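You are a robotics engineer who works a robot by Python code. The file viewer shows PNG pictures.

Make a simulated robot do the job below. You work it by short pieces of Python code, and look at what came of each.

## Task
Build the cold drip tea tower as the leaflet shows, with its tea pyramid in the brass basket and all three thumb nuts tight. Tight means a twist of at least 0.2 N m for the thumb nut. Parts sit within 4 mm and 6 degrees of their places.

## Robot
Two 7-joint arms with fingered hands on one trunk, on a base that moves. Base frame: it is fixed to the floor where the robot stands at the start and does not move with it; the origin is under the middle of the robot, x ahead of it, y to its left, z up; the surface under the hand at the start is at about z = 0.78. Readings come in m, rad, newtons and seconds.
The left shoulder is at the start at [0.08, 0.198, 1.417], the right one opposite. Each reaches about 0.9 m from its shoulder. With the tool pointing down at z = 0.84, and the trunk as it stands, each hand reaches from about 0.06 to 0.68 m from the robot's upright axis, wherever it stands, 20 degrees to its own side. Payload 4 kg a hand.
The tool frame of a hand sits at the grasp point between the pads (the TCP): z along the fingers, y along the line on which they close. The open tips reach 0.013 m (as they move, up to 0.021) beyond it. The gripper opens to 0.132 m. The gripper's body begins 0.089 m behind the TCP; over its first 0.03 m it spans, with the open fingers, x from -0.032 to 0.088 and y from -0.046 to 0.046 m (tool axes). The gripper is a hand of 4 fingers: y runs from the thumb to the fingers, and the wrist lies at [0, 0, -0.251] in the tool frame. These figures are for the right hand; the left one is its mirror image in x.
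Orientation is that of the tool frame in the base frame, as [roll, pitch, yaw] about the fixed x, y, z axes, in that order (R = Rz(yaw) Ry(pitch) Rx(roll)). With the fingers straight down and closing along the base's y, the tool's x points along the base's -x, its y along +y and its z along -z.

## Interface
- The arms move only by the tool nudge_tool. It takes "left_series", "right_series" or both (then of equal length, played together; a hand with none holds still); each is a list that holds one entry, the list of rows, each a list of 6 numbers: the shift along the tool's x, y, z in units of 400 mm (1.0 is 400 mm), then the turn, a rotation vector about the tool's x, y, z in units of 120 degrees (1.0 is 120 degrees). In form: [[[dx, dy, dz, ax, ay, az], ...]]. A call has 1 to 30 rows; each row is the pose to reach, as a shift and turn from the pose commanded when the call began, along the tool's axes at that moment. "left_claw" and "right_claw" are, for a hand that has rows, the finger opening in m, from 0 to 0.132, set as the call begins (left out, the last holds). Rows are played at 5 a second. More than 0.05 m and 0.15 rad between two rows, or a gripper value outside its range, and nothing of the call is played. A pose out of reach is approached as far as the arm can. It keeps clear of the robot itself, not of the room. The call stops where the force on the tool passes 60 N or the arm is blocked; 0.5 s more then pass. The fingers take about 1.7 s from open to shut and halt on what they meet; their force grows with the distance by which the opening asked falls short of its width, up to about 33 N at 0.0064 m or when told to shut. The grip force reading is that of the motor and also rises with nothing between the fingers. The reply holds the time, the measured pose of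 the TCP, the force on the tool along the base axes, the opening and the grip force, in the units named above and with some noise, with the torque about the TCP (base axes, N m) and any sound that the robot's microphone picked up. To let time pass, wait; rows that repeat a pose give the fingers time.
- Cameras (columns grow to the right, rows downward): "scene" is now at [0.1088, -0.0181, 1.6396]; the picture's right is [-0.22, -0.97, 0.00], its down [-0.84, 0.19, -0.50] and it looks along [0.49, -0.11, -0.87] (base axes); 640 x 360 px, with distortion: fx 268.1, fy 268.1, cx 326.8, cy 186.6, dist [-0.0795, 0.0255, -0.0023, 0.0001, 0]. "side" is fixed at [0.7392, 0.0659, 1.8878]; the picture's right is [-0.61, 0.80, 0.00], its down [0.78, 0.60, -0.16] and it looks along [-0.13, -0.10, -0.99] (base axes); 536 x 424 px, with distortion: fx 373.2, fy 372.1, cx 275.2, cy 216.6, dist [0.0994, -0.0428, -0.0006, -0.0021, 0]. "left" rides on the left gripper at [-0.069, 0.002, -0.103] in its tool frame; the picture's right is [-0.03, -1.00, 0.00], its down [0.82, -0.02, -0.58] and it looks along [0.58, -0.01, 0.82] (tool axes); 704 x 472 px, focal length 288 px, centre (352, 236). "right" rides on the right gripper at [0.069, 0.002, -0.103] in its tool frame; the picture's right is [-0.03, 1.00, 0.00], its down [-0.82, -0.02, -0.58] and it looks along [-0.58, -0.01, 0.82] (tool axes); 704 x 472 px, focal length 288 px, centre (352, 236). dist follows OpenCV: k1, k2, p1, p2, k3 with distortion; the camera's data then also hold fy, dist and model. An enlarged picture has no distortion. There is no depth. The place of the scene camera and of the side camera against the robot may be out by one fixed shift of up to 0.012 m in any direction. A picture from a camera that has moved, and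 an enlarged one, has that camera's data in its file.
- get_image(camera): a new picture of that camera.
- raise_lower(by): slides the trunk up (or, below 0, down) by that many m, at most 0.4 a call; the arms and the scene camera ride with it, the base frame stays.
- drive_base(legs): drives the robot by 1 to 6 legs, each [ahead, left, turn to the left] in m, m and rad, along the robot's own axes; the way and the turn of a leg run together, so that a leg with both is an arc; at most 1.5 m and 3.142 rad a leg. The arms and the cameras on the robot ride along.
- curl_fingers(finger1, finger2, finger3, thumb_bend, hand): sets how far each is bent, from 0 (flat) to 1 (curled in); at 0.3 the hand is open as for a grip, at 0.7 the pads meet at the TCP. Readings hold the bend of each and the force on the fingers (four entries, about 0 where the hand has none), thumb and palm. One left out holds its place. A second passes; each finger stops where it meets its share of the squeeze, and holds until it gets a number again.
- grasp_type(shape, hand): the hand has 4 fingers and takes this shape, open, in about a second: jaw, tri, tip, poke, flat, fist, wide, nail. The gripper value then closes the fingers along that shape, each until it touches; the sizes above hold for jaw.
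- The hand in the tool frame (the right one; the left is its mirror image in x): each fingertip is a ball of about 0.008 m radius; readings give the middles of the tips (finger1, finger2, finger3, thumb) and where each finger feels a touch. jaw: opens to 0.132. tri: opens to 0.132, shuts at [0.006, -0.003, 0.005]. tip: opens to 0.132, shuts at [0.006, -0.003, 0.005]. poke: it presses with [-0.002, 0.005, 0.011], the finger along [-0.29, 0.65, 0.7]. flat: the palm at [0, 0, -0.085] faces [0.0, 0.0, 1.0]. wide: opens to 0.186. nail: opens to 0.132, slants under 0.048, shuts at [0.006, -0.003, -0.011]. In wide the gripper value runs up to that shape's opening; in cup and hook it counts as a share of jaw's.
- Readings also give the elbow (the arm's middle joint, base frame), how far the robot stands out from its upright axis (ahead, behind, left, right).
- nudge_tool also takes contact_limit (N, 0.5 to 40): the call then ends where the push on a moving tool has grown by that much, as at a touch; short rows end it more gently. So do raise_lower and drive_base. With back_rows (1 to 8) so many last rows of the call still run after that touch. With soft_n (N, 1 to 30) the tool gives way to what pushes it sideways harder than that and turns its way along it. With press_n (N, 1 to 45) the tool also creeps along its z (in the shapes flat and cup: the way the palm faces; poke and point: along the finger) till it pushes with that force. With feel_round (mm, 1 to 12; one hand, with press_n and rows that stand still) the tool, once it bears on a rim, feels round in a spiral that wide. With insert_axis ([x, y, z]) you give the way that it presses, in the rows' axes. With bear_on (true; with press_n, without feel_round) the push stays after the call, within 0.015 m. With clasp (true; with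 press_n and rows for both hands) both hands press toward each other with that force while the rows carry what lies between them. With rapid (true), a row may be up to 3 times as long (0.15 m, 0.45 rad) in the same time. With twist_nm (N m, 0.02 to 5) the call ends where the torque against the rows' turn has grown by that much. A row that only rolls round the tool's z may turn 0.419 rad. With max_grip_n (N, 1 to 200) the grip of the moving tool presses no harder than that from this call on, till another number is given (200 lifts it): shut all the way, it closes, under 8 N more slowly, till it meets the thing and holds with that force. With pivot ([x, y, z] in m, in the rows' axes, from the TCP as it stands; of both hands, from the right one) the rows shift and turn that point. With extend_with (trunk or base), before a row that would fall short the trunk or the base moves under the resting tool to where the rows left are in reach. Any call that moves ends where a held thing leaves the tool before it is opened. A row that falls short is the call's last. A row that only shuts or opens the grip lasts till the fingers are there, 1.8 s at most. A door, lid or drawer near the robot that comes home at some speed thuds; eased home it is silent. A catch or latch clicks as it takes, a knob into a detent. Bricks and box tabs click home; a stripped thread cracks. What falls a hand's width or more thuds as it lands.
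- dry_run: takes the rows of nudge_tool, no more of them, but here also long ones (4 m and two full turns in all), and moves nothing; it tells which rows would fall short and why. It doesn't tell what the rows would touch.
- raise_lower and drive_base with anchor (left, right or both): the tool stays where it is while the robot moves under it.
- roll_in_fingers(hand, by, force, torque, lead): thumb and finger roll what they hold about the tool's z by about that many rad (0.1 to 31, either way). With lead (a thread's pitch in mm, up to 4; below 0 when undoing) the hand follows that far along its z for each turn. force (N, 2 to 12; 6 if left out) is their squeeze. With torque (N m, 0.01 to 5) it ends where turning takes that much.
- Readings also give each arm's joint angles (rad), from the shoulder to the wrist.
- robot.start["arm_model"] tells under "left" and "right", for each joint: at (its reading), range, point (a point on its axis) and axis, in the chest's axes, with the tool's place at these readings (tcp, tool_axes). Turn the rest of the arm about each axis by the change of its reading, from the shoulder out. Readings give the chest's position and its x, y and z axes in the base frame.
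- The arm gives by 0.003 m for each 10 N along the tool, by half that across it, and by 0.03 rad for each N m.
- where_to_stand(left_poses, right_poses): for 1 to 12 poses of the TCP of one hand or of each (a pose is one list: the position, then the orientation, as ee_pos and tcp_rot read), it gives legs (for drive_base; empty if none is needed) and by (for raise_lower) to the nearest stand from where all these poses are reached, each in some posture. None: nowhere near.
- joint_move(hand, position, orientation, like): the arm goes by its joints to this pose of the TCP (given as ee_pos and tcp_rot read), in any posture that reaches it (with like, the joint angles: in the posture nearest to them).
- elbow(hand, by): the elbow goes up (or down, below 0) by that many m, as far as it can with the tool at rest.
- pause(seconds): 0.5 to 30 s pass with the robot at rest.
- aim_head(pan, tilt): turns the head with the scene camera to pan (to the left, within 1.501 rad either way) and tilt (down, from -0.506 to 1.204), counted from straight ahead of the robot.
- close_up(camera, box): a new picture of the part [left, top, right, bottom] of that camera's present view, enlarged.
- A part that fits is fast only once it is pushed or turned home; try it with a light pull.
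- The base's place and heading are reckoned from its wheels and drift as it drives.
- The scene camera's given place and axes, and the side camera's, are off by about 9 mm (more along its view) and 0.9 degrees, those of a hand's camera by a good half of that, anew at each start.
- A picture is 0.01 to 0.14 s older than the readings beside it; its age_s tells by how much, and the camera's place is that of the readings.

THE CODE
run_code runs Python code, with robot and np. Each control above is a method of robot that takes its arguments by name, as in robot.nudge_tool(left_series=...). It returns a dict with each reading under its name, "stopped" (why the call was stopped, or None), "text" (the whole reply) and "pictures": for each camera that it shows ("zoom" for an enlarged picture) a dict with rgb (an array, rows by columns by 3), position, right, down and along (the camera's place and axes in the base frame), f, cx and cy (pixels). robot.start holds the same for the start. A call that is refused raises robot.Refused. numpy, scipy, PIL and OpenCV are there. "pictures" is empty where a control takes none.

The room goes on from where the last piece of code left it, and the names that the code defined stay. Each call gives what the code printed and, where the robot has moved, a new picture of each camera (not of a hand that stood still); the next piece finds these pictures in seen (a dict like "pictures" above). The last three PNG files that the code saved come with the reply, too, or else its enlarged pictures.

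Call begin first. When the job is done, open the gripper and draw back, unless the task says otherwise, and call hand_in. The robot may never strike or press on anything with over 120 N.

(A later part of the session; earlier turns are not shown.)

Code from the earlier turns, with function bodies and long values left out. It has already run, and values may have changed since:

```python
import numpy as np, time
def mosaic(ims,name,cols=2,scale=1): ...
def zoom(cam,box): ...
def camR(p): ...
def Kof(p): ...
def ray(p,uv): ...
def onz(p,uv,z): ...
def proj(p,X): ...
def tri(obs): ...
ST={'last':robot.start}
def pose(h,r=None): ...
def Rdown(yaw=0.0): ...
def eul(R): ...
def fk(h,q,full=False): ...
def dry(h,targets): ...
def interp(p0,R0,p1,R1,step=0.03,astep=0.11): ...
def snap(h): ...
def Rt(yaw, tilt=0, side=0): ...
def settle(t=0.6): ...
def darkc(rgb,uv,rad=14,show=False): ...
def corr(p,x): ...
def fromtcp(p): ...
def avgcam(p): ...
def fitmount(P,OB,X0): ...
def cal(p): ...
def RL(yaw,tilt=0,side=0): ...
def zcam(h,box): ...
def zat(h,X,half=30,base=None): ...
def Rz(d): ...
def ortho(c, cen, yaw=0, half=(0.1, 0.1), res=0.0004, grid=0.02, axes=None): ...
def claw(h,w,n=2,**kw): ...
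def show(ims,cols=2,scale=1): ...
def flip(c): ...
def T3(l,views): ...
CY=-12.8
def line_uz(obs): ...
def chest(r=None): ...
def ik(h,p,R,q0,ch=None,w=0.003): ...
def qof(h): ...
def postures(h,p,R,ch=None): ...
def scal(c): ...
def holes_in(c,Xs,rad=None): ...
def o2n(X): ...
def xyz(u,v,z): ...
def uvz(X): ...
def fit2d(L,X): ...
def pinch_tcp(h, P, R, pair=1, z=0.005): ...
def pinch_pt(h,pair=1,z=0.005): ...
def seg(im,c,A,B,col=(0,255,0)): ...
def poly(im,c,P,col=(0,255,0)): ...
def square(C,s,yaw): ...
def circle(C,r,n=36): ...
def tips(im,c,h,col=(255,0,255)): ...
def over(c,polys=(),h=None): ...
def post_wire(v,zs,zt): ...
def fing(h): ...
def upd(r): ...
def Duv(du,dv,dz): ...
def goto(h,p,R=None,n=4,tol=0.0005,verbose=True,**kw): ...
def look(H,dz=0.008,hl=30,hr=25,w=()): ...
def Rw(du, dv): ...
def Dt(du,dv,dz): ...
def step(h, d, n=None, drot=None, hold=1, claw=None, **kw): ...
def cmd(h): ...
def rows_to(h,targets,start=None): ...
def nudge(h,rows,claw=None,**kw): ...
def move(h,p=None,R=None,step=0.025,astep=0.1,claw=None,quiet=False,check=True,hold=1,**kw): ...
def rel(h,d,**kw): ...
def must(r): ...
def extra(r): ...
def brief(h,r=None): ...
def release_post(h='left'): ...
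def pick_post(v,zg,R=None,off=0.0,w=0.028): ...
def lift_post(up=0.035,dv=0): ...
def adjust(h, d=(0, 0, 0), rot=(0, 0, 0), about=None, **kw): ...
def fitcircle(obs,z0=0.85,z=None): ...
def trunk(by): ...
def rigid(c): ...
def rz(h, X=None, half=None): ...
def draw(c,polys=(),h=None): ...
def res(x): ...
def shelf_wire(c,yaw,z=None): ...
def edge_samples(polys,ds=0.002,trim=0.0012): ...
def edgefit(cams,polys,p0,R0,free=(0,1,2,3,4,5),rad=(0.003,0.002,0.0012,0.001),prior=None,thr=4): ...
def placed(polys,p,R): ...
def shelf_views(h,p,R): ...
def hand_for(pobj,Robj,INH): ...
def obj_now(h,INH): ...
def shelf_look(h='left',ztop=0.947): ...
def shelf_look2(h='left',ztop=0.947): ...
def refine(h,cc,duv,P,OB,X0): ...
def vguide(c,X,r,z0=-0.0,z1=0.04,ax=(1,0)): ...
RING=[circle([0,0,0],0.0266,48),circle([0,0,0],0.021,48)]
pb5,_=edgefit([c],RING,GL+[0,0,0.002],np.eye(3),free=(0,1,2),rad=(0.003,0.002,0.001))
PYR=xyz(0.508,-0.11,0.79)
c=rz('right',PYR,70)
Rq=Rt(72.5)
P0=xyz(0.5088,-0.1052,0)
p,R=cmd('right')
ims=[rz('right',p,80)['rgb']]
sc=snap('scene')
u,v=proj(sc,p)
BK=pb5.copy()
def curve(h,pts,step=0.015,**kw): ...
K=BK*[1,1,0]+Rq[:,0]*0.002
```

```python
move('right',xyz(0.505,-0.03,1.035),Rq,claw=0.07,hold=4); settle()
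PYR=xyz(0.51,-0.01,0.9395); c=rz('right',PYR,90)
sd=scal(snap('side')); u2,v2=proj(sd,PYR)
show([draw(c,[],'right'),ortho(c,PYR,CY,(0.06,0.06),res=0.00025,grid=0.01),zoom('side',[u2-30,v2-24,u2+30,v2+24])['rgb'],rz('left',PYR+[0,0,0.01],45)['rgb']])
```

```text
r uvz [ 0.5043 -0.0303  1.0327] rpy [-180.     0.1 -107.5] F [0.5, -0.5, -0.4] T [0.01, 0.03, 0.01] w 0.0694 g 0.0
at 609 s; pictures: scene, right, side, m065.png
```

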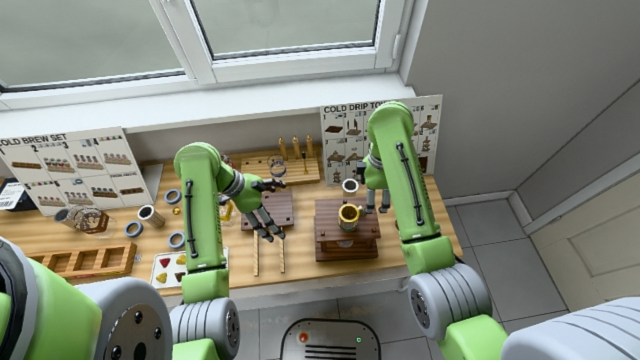

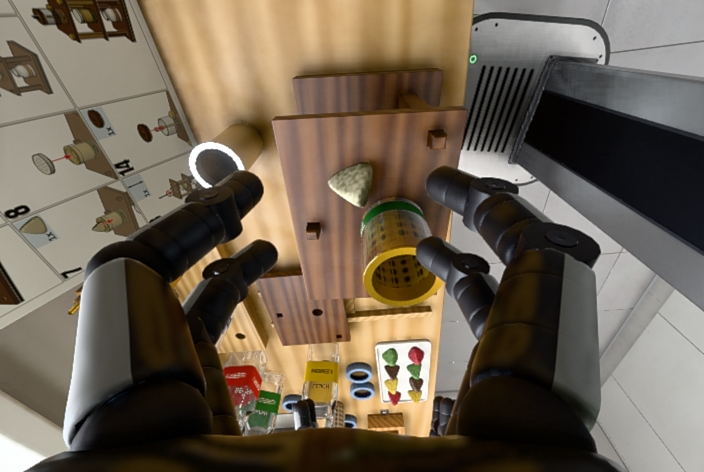

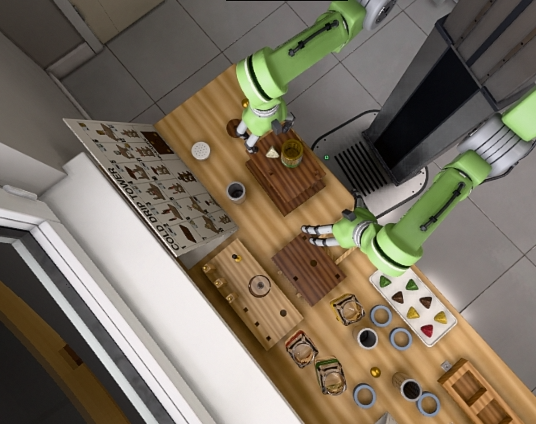

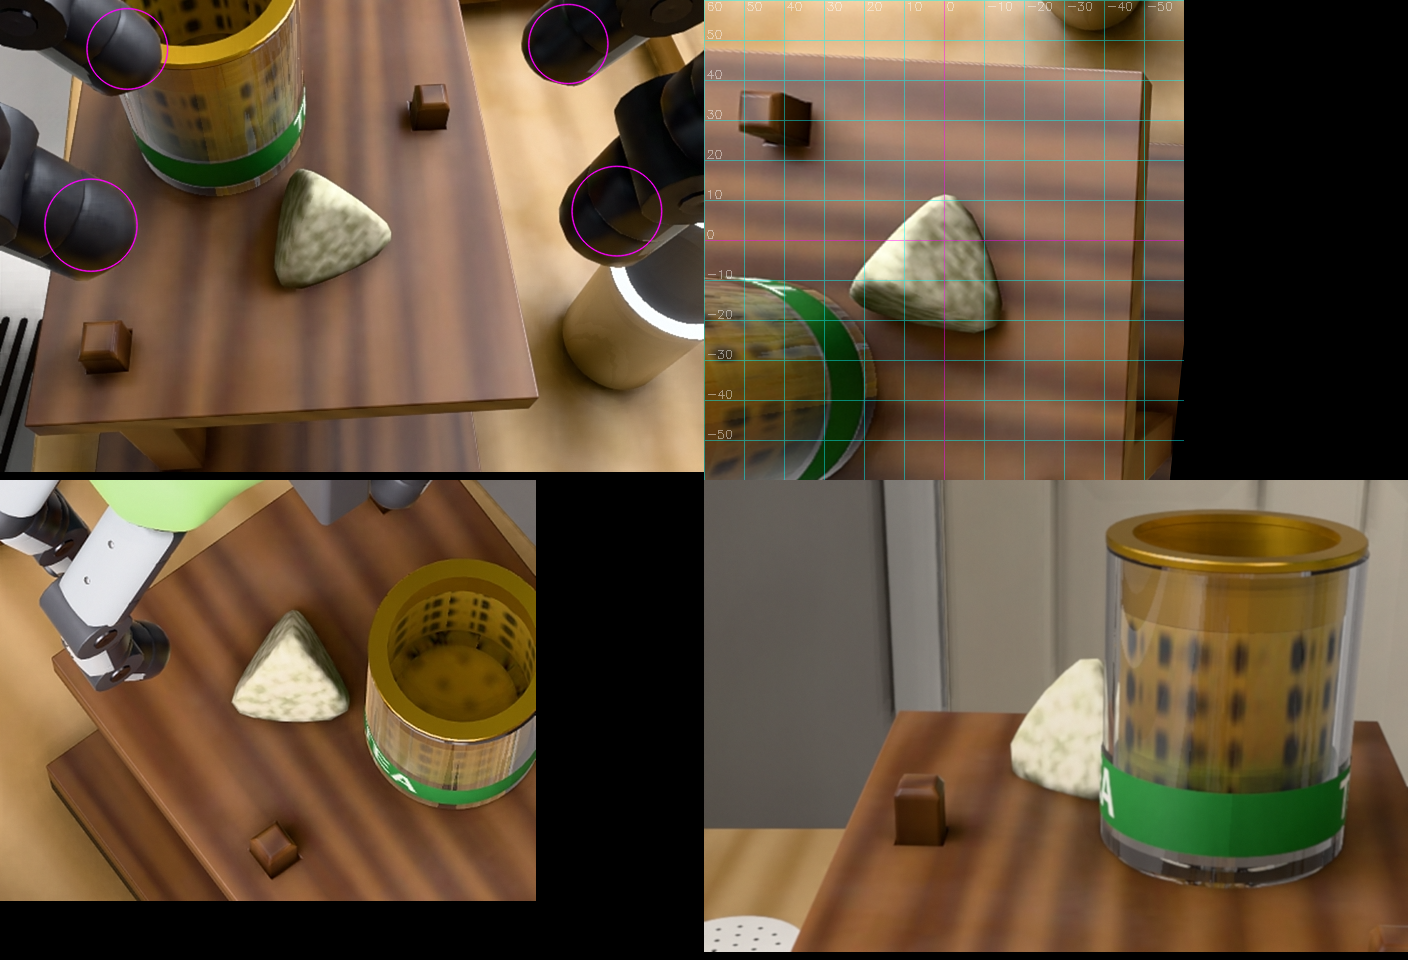

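```python
PC=xyz(0.5015,-0.008,0.9355); Rq=Rt(CY+114)
fw=Rz(CY+114)[:,0]
G=PC+fw*0.004+[0,0,0.0105]
print(dry('right',[(pinch_tcp('right',G+[0,0,z],Rq,pair=-1),Rq) for z in(0.08,0)]+[(pinch_tcp('right',BK+[0,0,0.03],Rq,pair=-1),Rq)]))
move('right',pinch_tcp('right',G+[0,0,0.085]-fw*0.01,Rq,pair=-1),Rq,claw=0.042,step=0.012); print(qof('right'))
must(move('right',pinch_tcp('right',G+[0,0,0.04],Rq,pair=-1),Rq,step=0.008,contact_limit=2.5)); settle()
c=rz('right',PC,90)
show([draw(c,[circle(G,0.001)],'right'),ortho(c,PC+[0,0,0.004],CY+114,(0.04,0.04),res=0.00018,grid=0.01)])
```

```text
every row is in reach
r uvz [ 0.5128 -0.0293  1.037 ] rpy [-180.    -0.1  -78.5] F [-0.9, 0.0, 0.6] T [-0.03, 0.0, 0.0] w 0.0425 g 0.1 
[-0.271 -0.311  1.307  0.976  1.052 -2.587 -2.407]
r uvz [ 0.5069 -0.0204  0.9917] rpy [-179.9    0.   -78.6] F [0.1, -1.2, -0.2] T [0.0, 0.03, -0.04] w 0.0432 g 0.0
at 613 s; pictures: scene, right, side, m066.png
```

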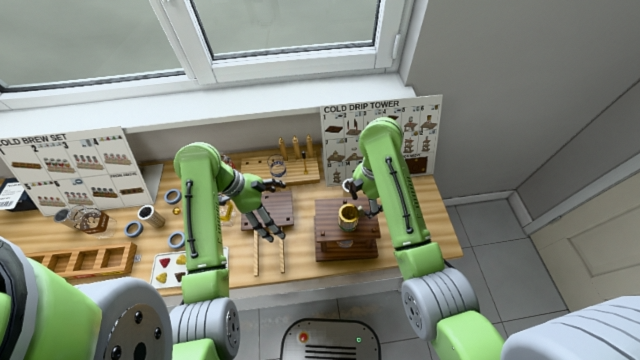

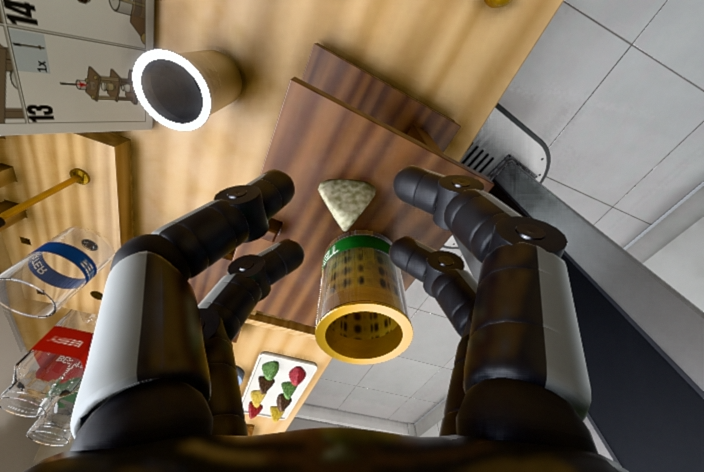

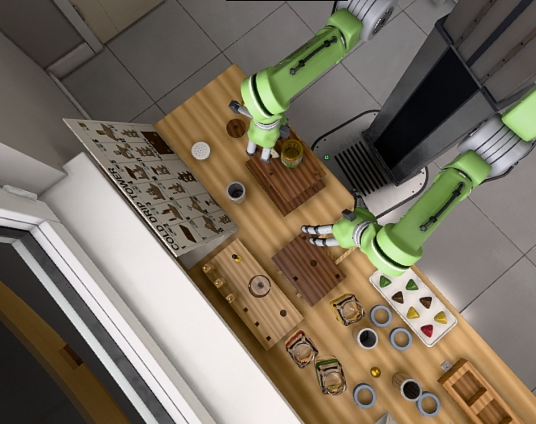

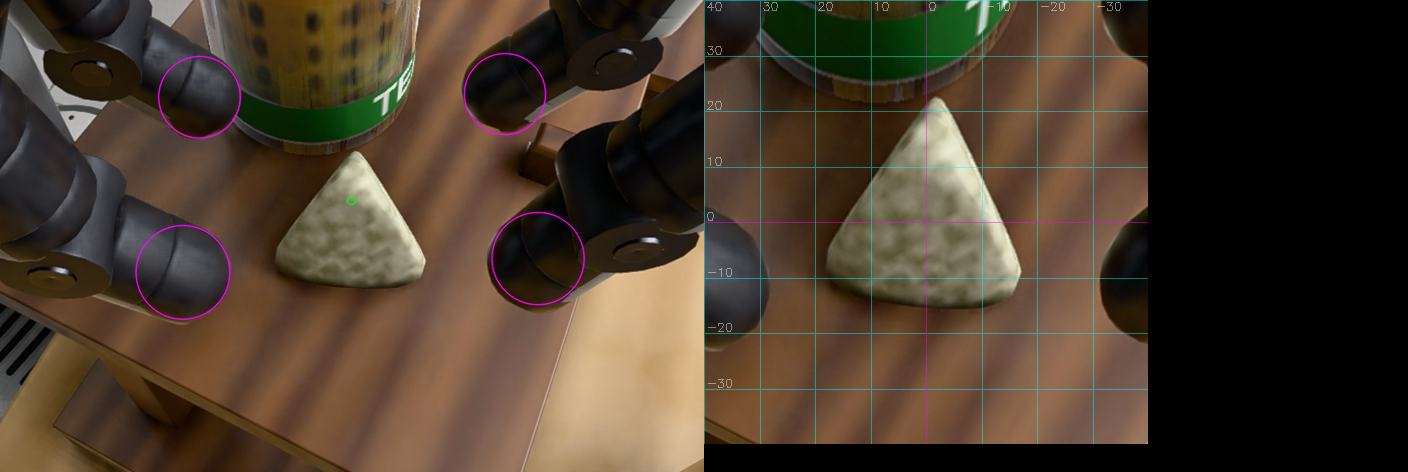

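```python
Rq=Rt(CY+111); fw=Rz(CY+111)[:,0]; G=PC+fw*0.003+[0,0,0.0105]
r=move('right',pinch_tcp('right',G-[0,0,0.004],Rq,pair=-1),Rq,step=0.0025,claw=0.036,contact_limit=2.5); print(uvz(pinch_pt('right',-1))); fing('right')
rel('right',[0,0,0.001],quiet=True); ims=[draw(rz('right',G,80),[],'right')]
r=claw('right',0.003,10,max_grip_n=1.6); fing('right'); brief('right'); ims.append(draw(rz('right',G,80),[],'right'))
show(ims)
```

```text
r uvz [ 0.5079 -0.0217  0.9487] rpy [-179.9   -0.1  -81.7] F [0.0, 0.3, -0.5] T [0.01, 0.02, -0.04] w 0.0352 g 0.3 STOP stopped in row 19 (right hand): the force on the tool changed by as much as
[ 0.5015 -0.0048  0.9437]
   w 0.0352 g 0.3 ff [0.1, 0.0, 0.0, 0.0, 0.0, 0.1] tips [[0.0175, 0.0258, 0.005], [-0.0181, 0.0256, 0.0048], [-0.0179, -0.0255, 0.0059], [0.0182, -0.0265, 0.0057]] []
   w 0.0078 g 1.4 ff [0.0, 1.9, 1.9, 0.0, 0.0, 0.0] tips [[0.0182, 0.0108, 0.0045], [-0.0182, 0.0155, 0.0058], [-0.0178, -0.0137, 0.0055], [0.0178, -0.0095, 0.0049]] [('right_touch', [None, [-0.0155, 0.0109, 0.0077], [-0.0159, -0.0081, 0.0076], None])]
r uvz [ 0.5067 -0.0213  0.9515] rpy [-179.9   -0.1  -81.8] F [0.3, 0.8, 1.4] T [0.0, 0.03, -0.01] w 0.0078 g 1.4
at 622 s; pictures: scene, right, side, m067.png
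```

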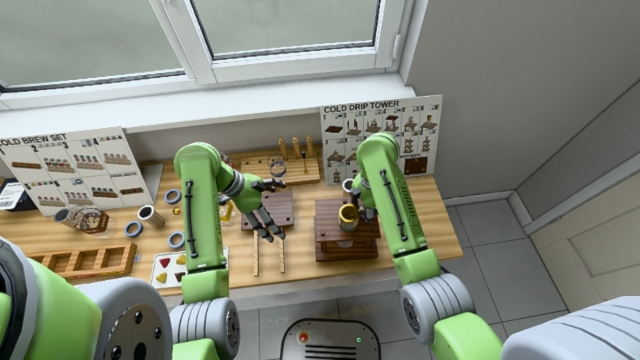

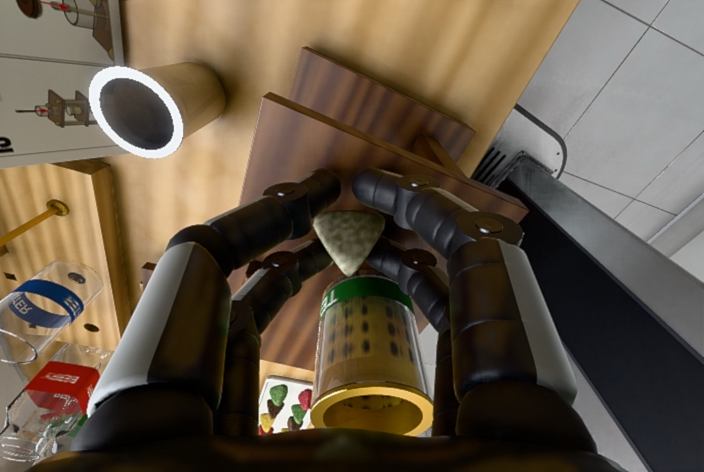

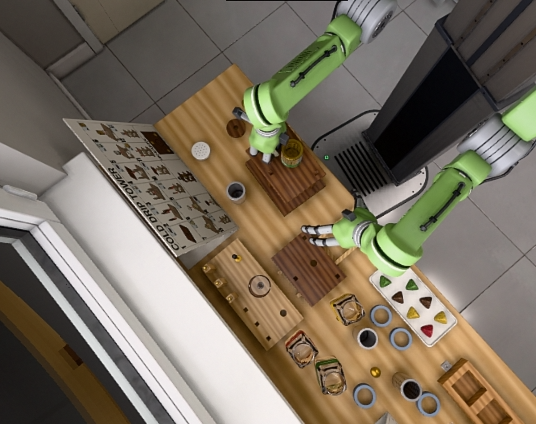

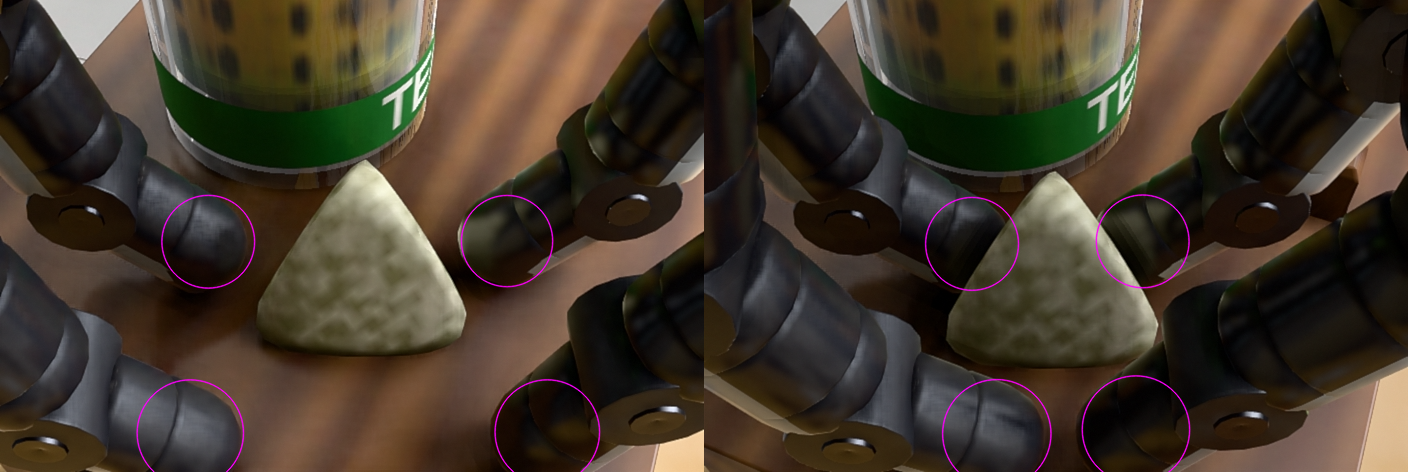

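```python
rel('right',[0,0,0.007],step=0.002); fing('right'); p,R=cmd('right'); ims=[rz('right',pinch_pt('right',-1),70)['rgb']]
W=[]
for k in range(3): W+=[(p-fw*d,R) for d in(0.004,0.012,0.016,0.012,0.004,0.0)]
r=nudge('right',rows_to('right',W)); brief('right'); fing('right'); ims.append(rz('right',pinch_pt('right',-1),70)['rgb']); show(ims)
```

```text
r uvz [ 0.5058 -0.0226  0.9583] rpy [-179.9   -0.2  -81.8] F [0.2, -0.1, -0.2] T [0.0, -0.02, -0.01] w 0.0039 g 0.0 
   w 0.0039 g 0.0 ff [0.0, 0.0, 0.0, 0.1, 0.1, 0.0] tips [[0.0181, 0.01, 0.0051], [-0.0177, 0.0104, 0.0046], [-0.0179, -0.0092, 0.0056], [0.0178, -0.0095, 0.0049]] []
r uvz [ 0.5056 -0.0225  0.9579] rpy [-179.9   -0.2  -81.8] F [-0.8, 0.1, 0.0] T [0.02, -0.01, -0.02] w 0.0043 g 0.1 
   w 0.0043 g 0.1 ff [0.0, 0.0, 0.0, 0.0, 0.0, 0.0] tips [[0.0181, 0.01, 0.0051], [-0.0182, 0.0104, 0.0049], [-0.0179, -0.0092, 0.0056], [0.0181, -0.0099, 0.0053]] []
at 627 s; pictures: scene, right, side, m068.png
```

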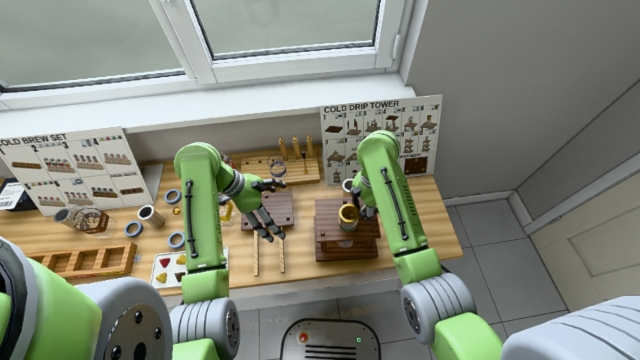

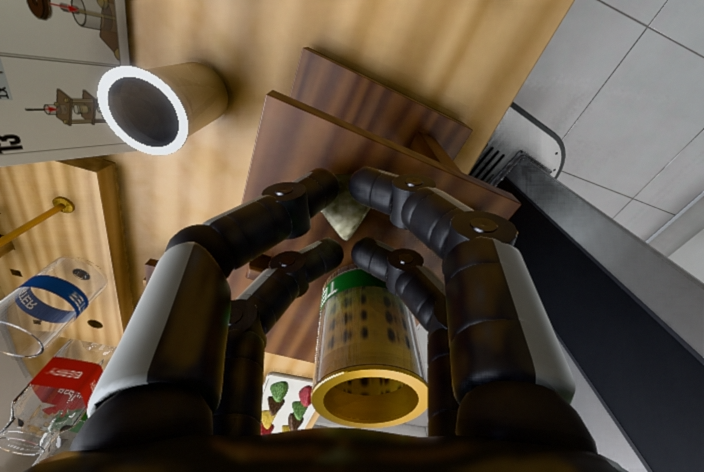

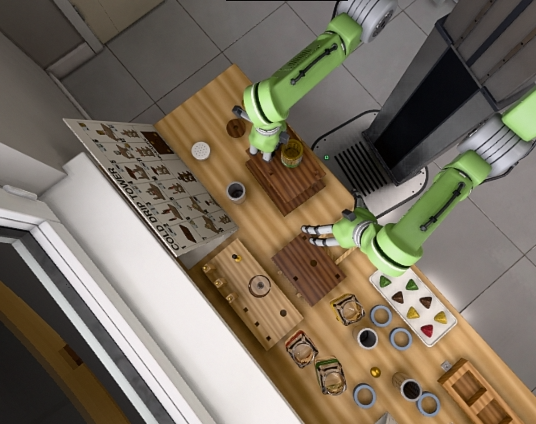

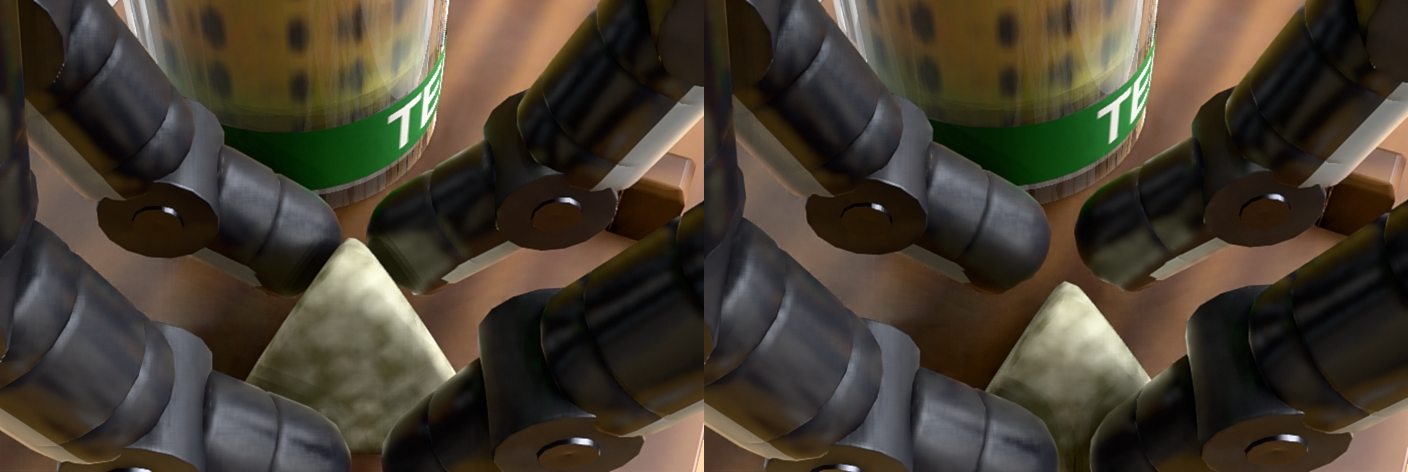

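```python
claw('right',0.04,8,max_grip_n=10); must(rel('right',-fw*0.008+[0,0,0.045],step=0.006,contact_limit=2.5)); rel('right',[0,0,0.03],quiet=True)
Rq=Rt(CY+81); move('right',xyz(0.508,-0.045,1.03),Rq,claw=0.07,hold=3); move('right',xyz(0.508,-0.045,0.995),Rq,step=0.01); settle()
PC=xyz(0.508,-0.022,0.9355); c=rz('right',PC,80)
sd=scal(snap('side')); u2,v2=proj(sd,PC)
show([draw(c,[],'right'),ortho(c,PC+[0,0,0.004],CY,(0.04,0.04),res=0.00018,grid=0.01),zoom('side',[u2-30,v2-24,u2+30,v2+24])['rgb'],rz('left',PC+[0,0,0.01],45)['rgb']])
```

```text
r uvz [ 0.5097 -0.0291  1.0023] rpy [-179.8   -0.1  -81.8] F [0.1, -0.5, -0.4] T [-0.04, -0.02, 0.03] w 0.0404 g 0.1 
r uvz [ 0.5067 -0.0451  1.0313] rpy [ 179.8   -0.1 -111.6] F [0.2, 0.3, 0.7] T [0.0, -0.02, -0.01] w 0.0693 g 0.0 
r uvz [ 0.5073 -0.0456  0.9951] rpy [-179.9   -0.1 -112. ] F [-0.4, -1.3, 0.0] T [-0.02, 0.01, -0.01] w 0.0693 g 0.0
at 636 s; pictures: scene, right, side, m069.png
```

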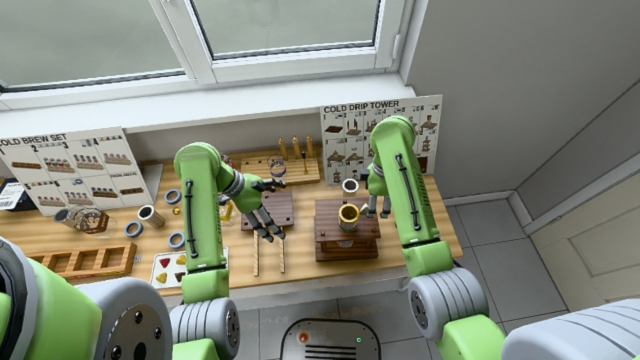

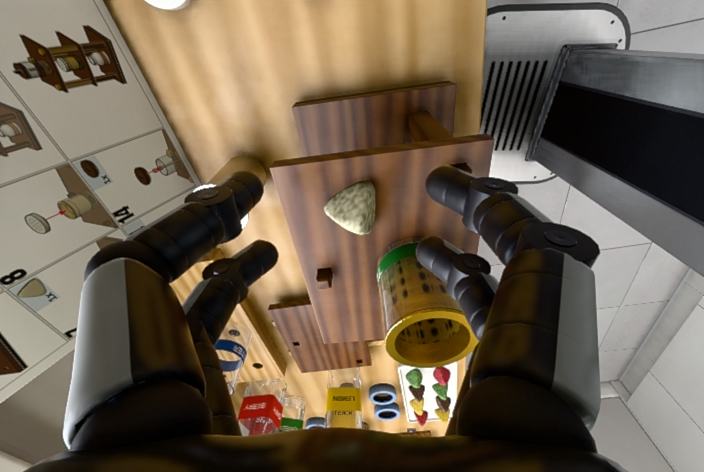

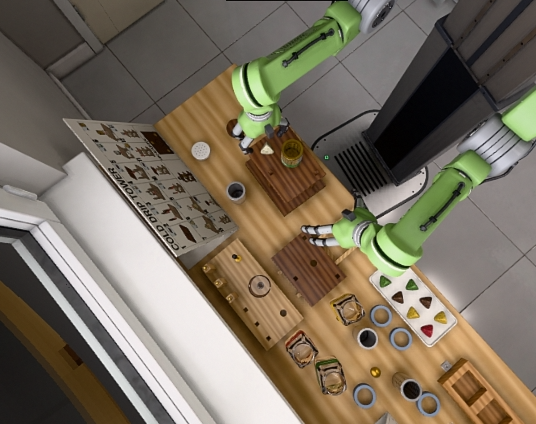

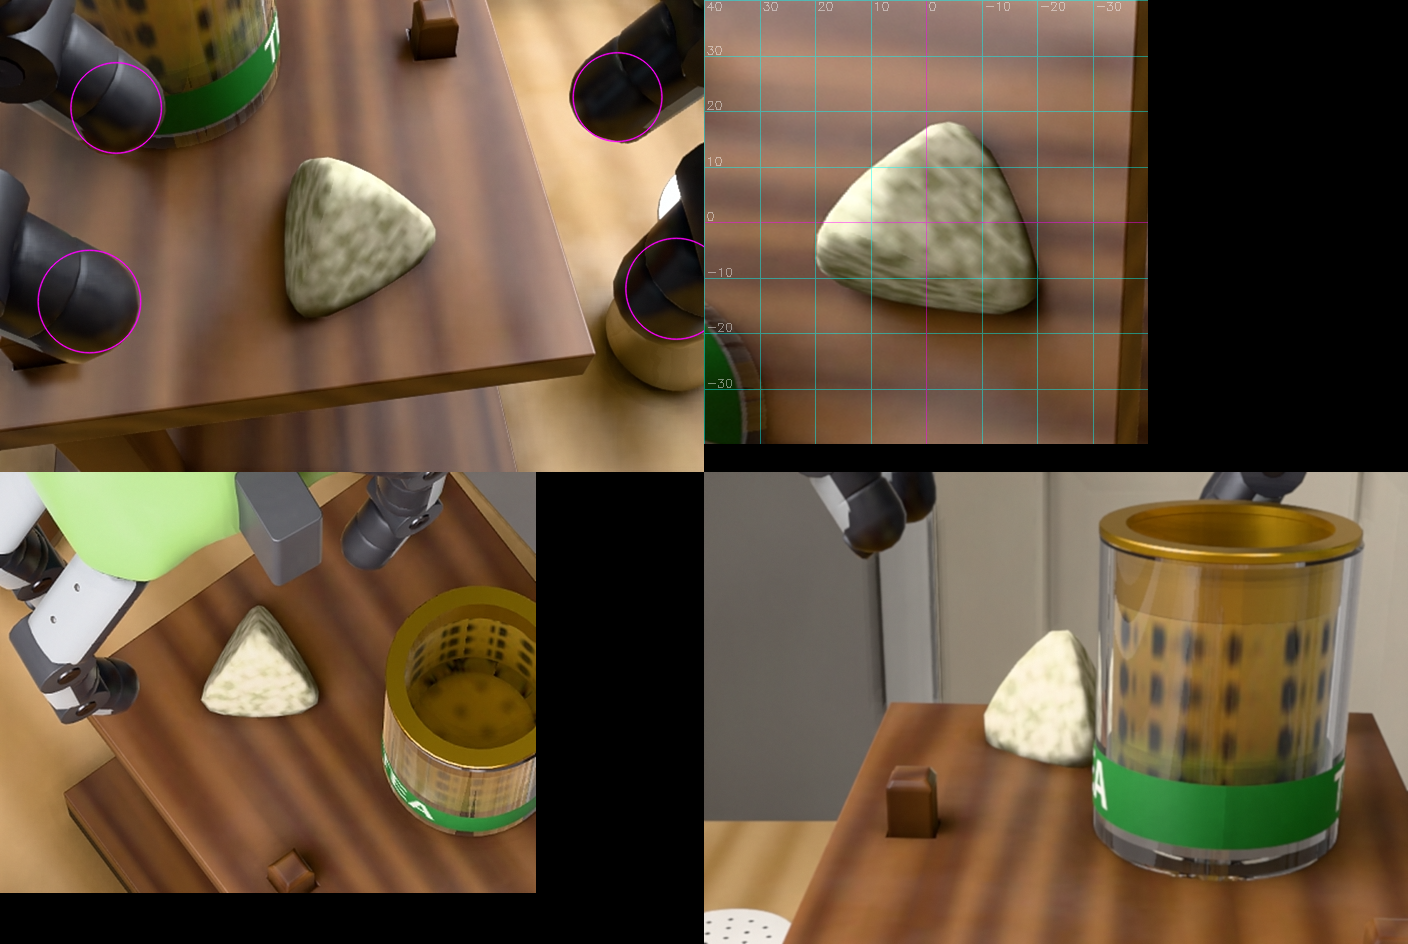

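```python
import inspect
P=xyz(0.506,-0.0245,0.945)
a=rz('right'); b=rz('left'); 
a2=rz('right',P,60); b2=rz('left',P,40)
show([a['rgb'],b['rgb'],a2['rgb'],b2['rgb']],2)
s=snap('scene'); sd=snap('side')
show([s['rgb'],sd['rgb']],2)
brief('left');brief('right');fing('right')
```

```text
l uvz [0.5059 0.2265 0.9999] rpy [ 179.8  -27.8 -105.7] F [-1.0, 0.3, 0.2] T [-0.01, -0.01, 0.03] w 0.1322 g 0.1 
r uvz [ 0.5073 -0.0454  0.9951] rpy [-179.9   -0.1 -112. ] F [0.1, 0.2, -1.1] T [0.01, -0.01, 0.01] w 0.0693 g 0.1 
   w 0.0693 g 0.1 ff [0.1, 0.1, 0.0, 0.1, 0.0, 0.0] tips [[0.0178, 0.0427, 0.006], [-0.0176, 0.0435, 0.0049], [-0.0182, -0.0422, 0.0053], [0.0182, -0.0434, 0.005]] []
at 636 s; pictures: m070.png, m071.png
```

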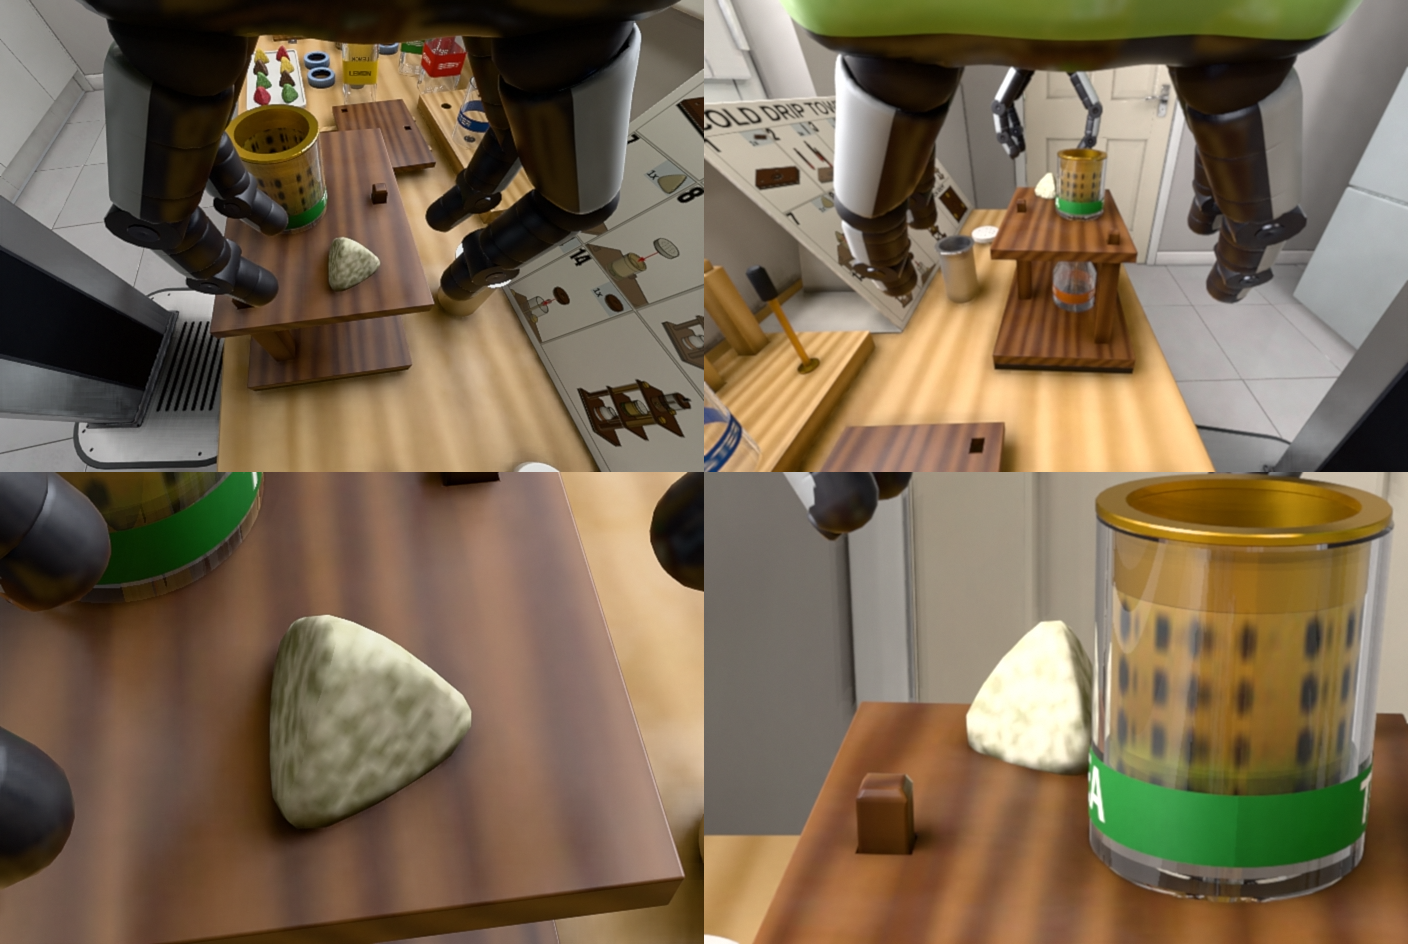

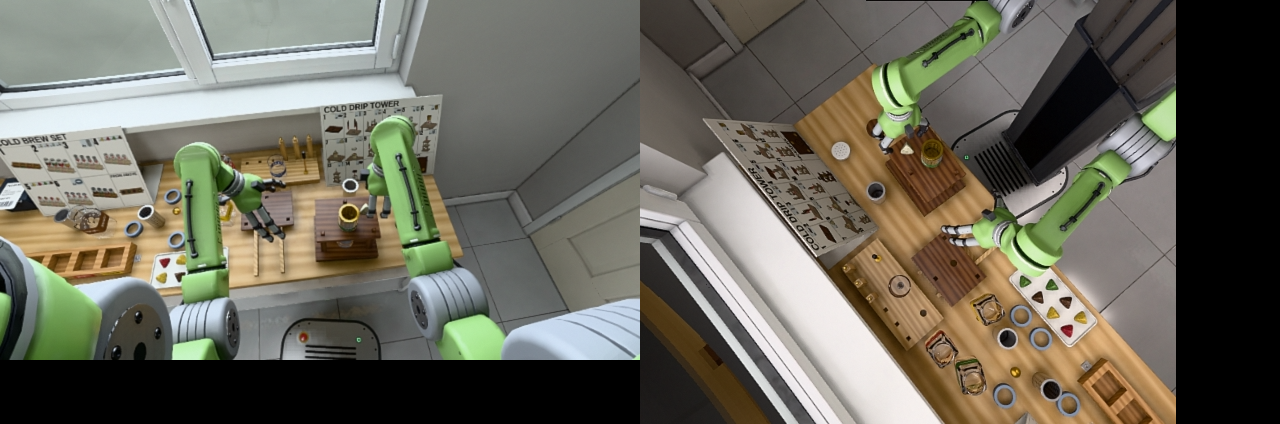

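```python
must(rel('right',[0,0,0.02]))
r=upd(robot.grasp_type(shape='nail',hand='right')); print(r['text'][:600]); fing('right')
claw('right',0.05,6); fing('right')
claw('right',0.04,4); fing('right')
a=rz('right'); b=rz('left',xyz(0.508,-0.045,1.02),50)
claw('right',0.025,4); fing('right')
a2=rz('right'); b2=rz('left',xyz(0.508,-0.045,1.02),50)
show([a['rgb'],b['rgb'],a2['rgb'],b2['rgb']],2)
```

```text
r uvz [ 0.5081 -0.0445  1.0159] rpy [-179.8   -0.1 -112. ] F [-0.4, 0.9, 0.0] T [0.02, -0.01, 0.05] w 0.0693 g 0.1 
time_s: 638.0
left_ee_pos: [0.5443, 0.112, 0.9999]
left_tcp_rot: [3.138, -0.486, -1.845]
left_ft_force: [-0.4, 0.3, 0.2]
left_ft_torque: [-0.02, 0.01, 0.0]
left_grip_width: 0.1322
left_finger_force: 0.1
left_shape: jaw
left_bend: [0.3, 0.3, 0.3, 0.3]
left_finger forces: [0.1, 0.0, 0.1, 0.0, 0.0, 0.1]
left_fingertips: [[-0.0179, 0.0743, 0.0061], [0.0177, 0.0739, 0.0047], [0.0182, -0.074, 0.0061], [-0.0189, -0.0735, 0.0062]]
left_joint angles: [0.241, -0.583, 1.22, 1.223, 1.433, -2.421, -2.189]
left_elbow: [0.2753, 0.2706, 1.1695]
right_ee_pos: [0.4875, -0.1532, 1.0157]
right_tcp_rot: [-3.139, -
   w 0.1311 g 0.1 ff [0.1, 0.1, 0.0, 0.0, 0.0, 0.1] tips [[0.0182, 0.0729, 0.0056], [-0.0185, 0.0727, 0.0063], [-0.0184, -0.0741, 0.0044], [0.0178, -0.0738, 0.0056]] []
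   w 0.05 g 0.0 ff [0.0, 0.0, 0.0, 0.0, 0.1, 0.1] tips [[0.0172, 0.033, -0.009], [-0.0176, 0.0333, -0.0091], [-0.0179, -0.0334, -0.0091], [0.0187, -0.0327, -0.0091]] []
   w 0.0404 g 0.1 ff [0.0, 0.0, 0.0, 0.1, 0.1, 0.1] tips [[0.0184, 0.0278, -0.0096], [-0.0183, 0.0283, -0.011], [-0.0179, -0.028, -0.0097], [0.0174, -0.0283, -0.0104]] []
   w 0.0243 g 0.1 ff [0.0, 0.1, 0.1, 0.0, 0.2, 0.0] tips [[0.0184, 0.0203, -0.0114], [-0.0178, 0.0205, -0.0109], [-0.018, -0.0198, -0.0114], [0.0185, -0.0206, -0.0099]] []
at 644 s; pictures: scene, right, side, m072.png
```

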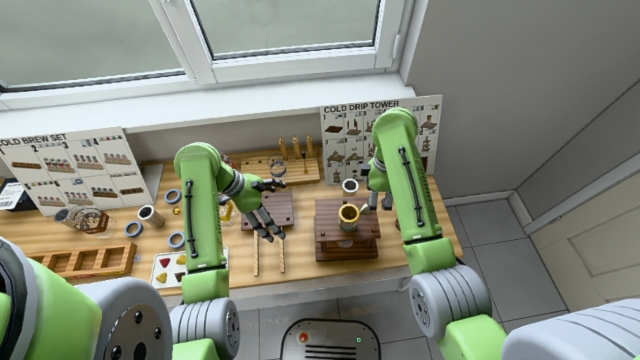

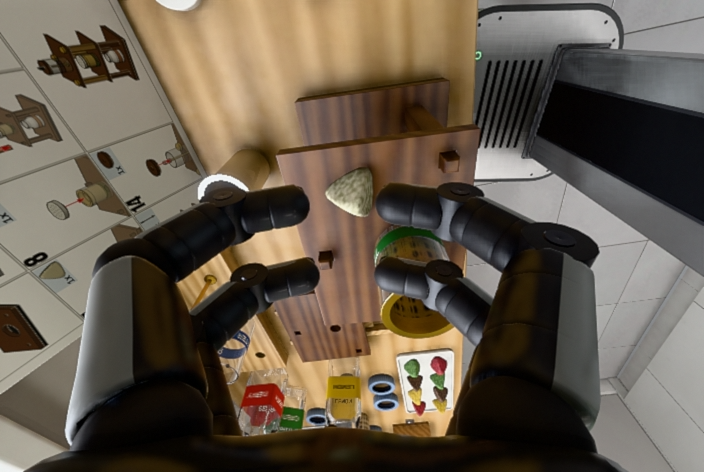

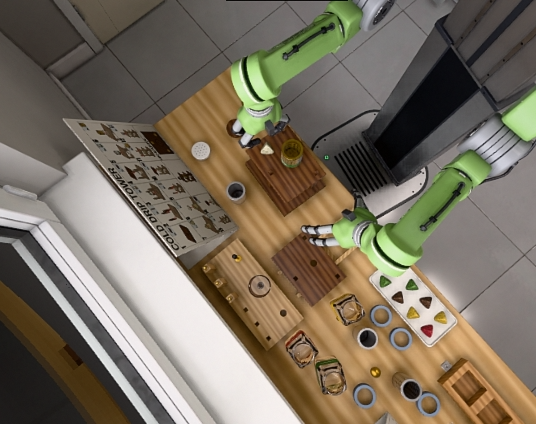

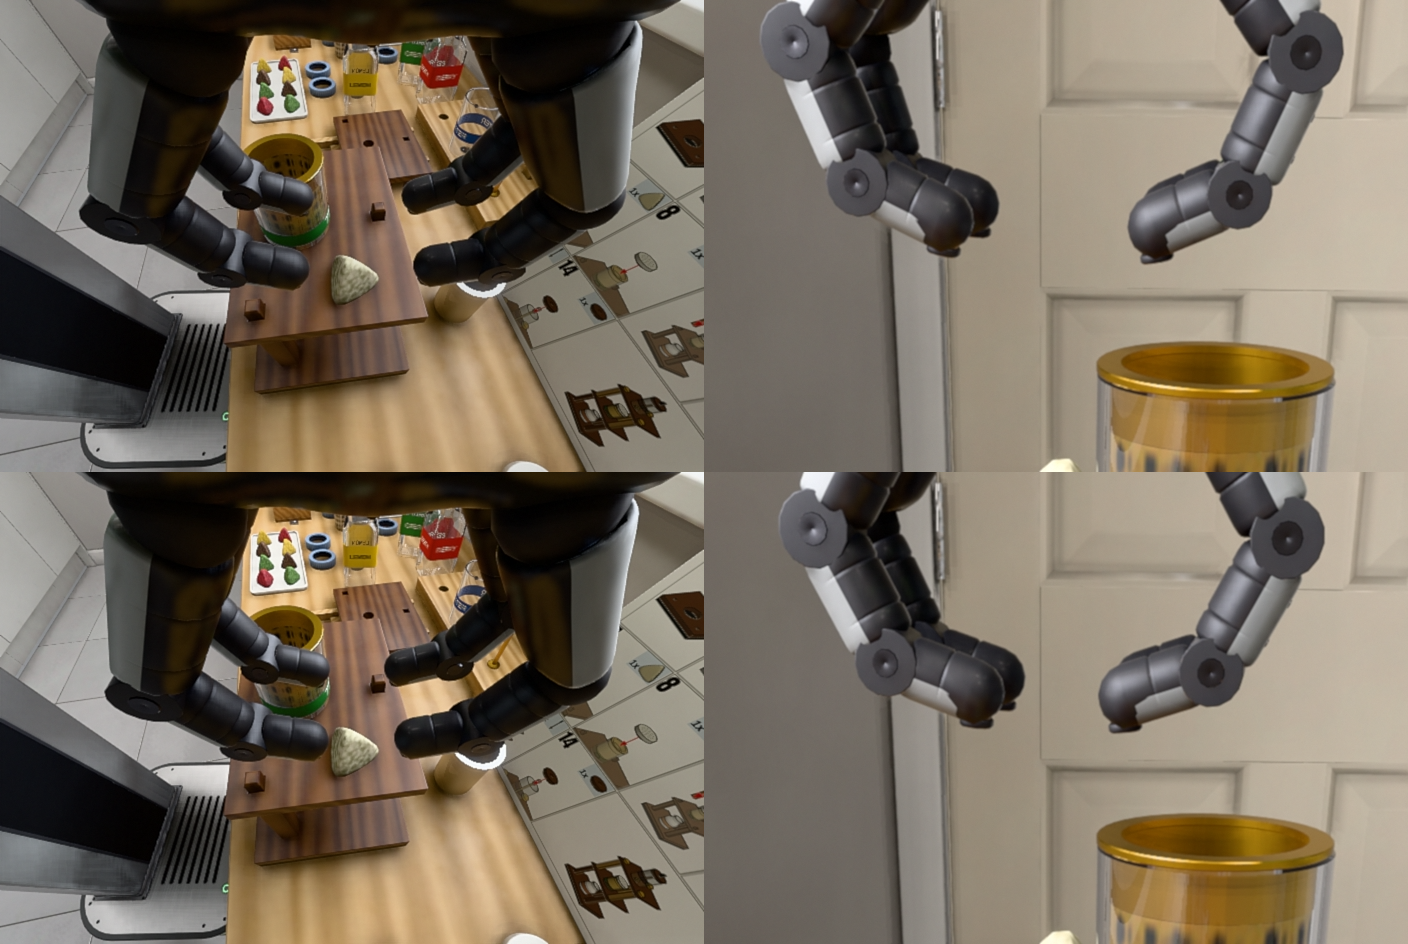

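```python
r=upd(robot.grasp_type(shape='jaw',hand='right'))
claw('right',0.052,6)
Rq=Rt(CY+82)
Pm=xyz(0.5095,-0.025,0.9355+0.0085)
p=pinch_tcp('right',Pm,Rq,-1)
print(uvz(p))
must(move('right',p+[0,0,0.04],Rq,step=0.01,hold=2))
must(move('right',p+[0,0,0.004],Rq,step=0.006,hold=2,contact_limit=4))
fing('right')
def tipsW(h):
    p,R=pose(h); return [p+R@np.array(t) for t in ST['last'][h+'_fingertips']]
c=rz('right',Pm,70)
T=tipsW('right')
im=c['rgb'].copy()
print([uvz(t) for t in T])
c2=rz('left',Pm+[0,0,0.01],40)
show([c['rgb'],c2['rgb']],2)
cq=c
```

```text
[ 0.5069 -0.0428  0.949 ]
r uvz [ 0.5052 -0.0434  0.9883] rpy [ 179.9   -0.2 -111.1] F [-0.1, 0.5, -0.9] T [0.0, 0.06, 0.0] w 0.0515 g 0.0 
r uvz [ 0.5072 -0.0427  0.9529] rpy [ 179.9    0.3 -110.5] F [-0.6, 0.2, 1.2] T [0.03, -0.02, 0.01] w 0.0515 g 0.0 
   w 0.0515 g 0.0 ff [0.0, 0.1, 0.1, 0.0, 0.2, 0.1] tips [[0.0178, 0.0341, 0.005], [-0.0181, 0.0339, 0.0049], [-0.0174, -0.0343, 0.0049], [0.0173, -0.0343, 0.005]] []
[array([ 0.471 , -0.0556,  0.9479]), array([ 0.4761, -0.0201,  0.9482]), array([ 0.5436, -0.0302,  0.948 ]), array([ 0.5388, -0.0645,  0.9477])]
at 651 s; pictures: scene, right, side, m073.png
```

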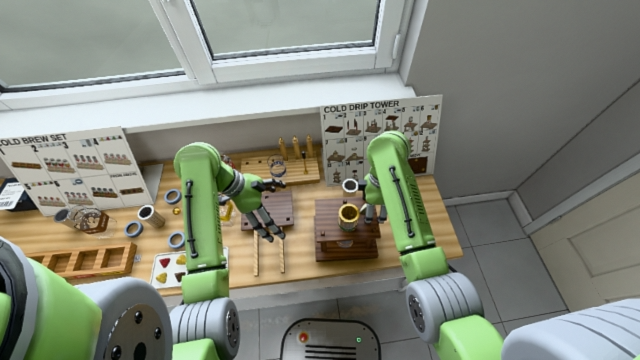

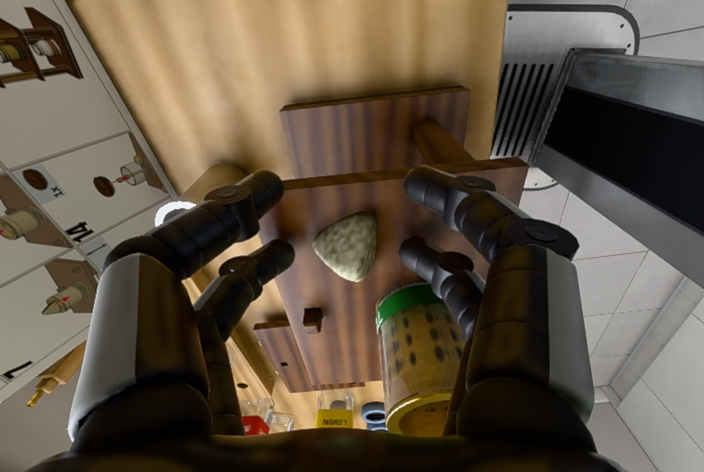

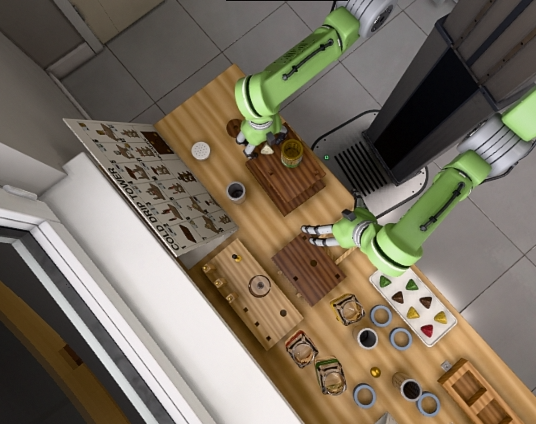

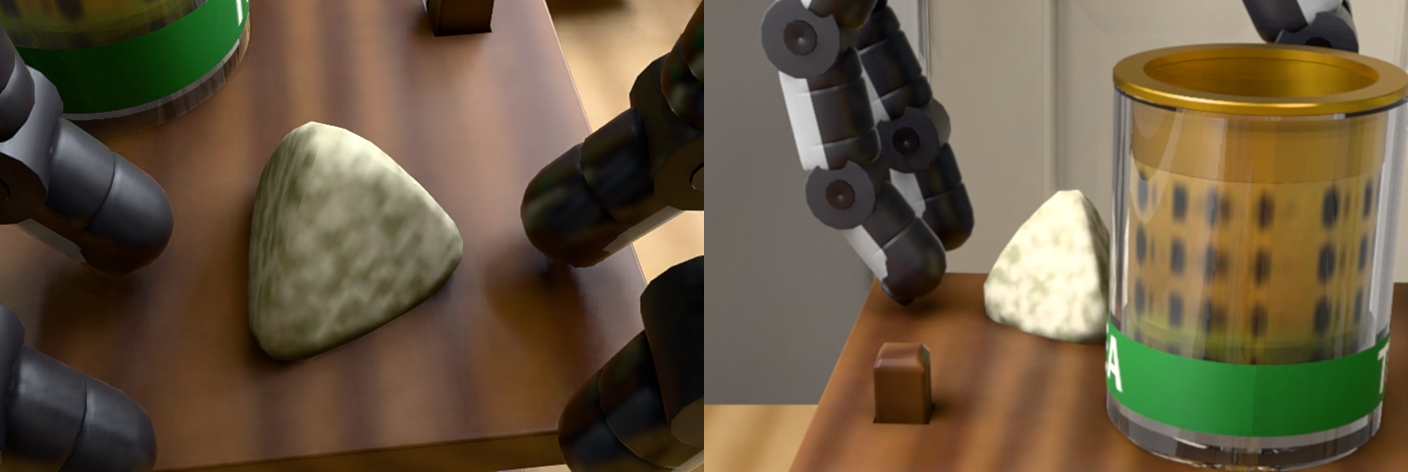

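```python
claw('right',0.040,4)
r=rel('right',[0,0,-0.0045],step=0.0015,hold=2,contact_limit=2.5,check=False)
fing('right')
c=rz('right',Pm,70)
c2=rz('left',Pm+[0,0,0.01],30)
T=tipsW('right'); print([uvz(t) for t in T])
o=ortho(c,np.r_[((T[1]+T[2])/2)[:2],0.9355+0.006],CY+82,half=(0.03,0.04),res=0.000127,grid=0.005)
show([c['rgb'],c2['rgb'],o],2)
cq=c
```

```text
r uvz [ 0.5072 -0.0423  0.9484] rpy [ 179.9    0.3 -110.5] F [-0.4, 0.5, -0.4] T [-0.01, 0.01, 0.03] w 0.039 g 0.1 STOP stopped in row 5 (right hand): the force on the tool changed by as much as 
   w 0.039 g 0.1 ff [0.0, 0.1, 0.0, 0.1, 0.1, 0.1] tips [[0.0184, 0.0279, 0.0047], [-0.0184, 0.0272, 0.0043], [-0.018, -0.0259, 0.0052], [0.0192, -0.0276, 0.0046]] []
[array([ 0.4771, -0.0567,  0.9437]), array([ 0.4828, -0.0203,  0.9443]), array([ 0.5354, -0.028 ,  0.9432]), array([ 0.5319, -0.0651,  0.9436])]
at 654 s; pictures: scene, right, side, m074.png
```

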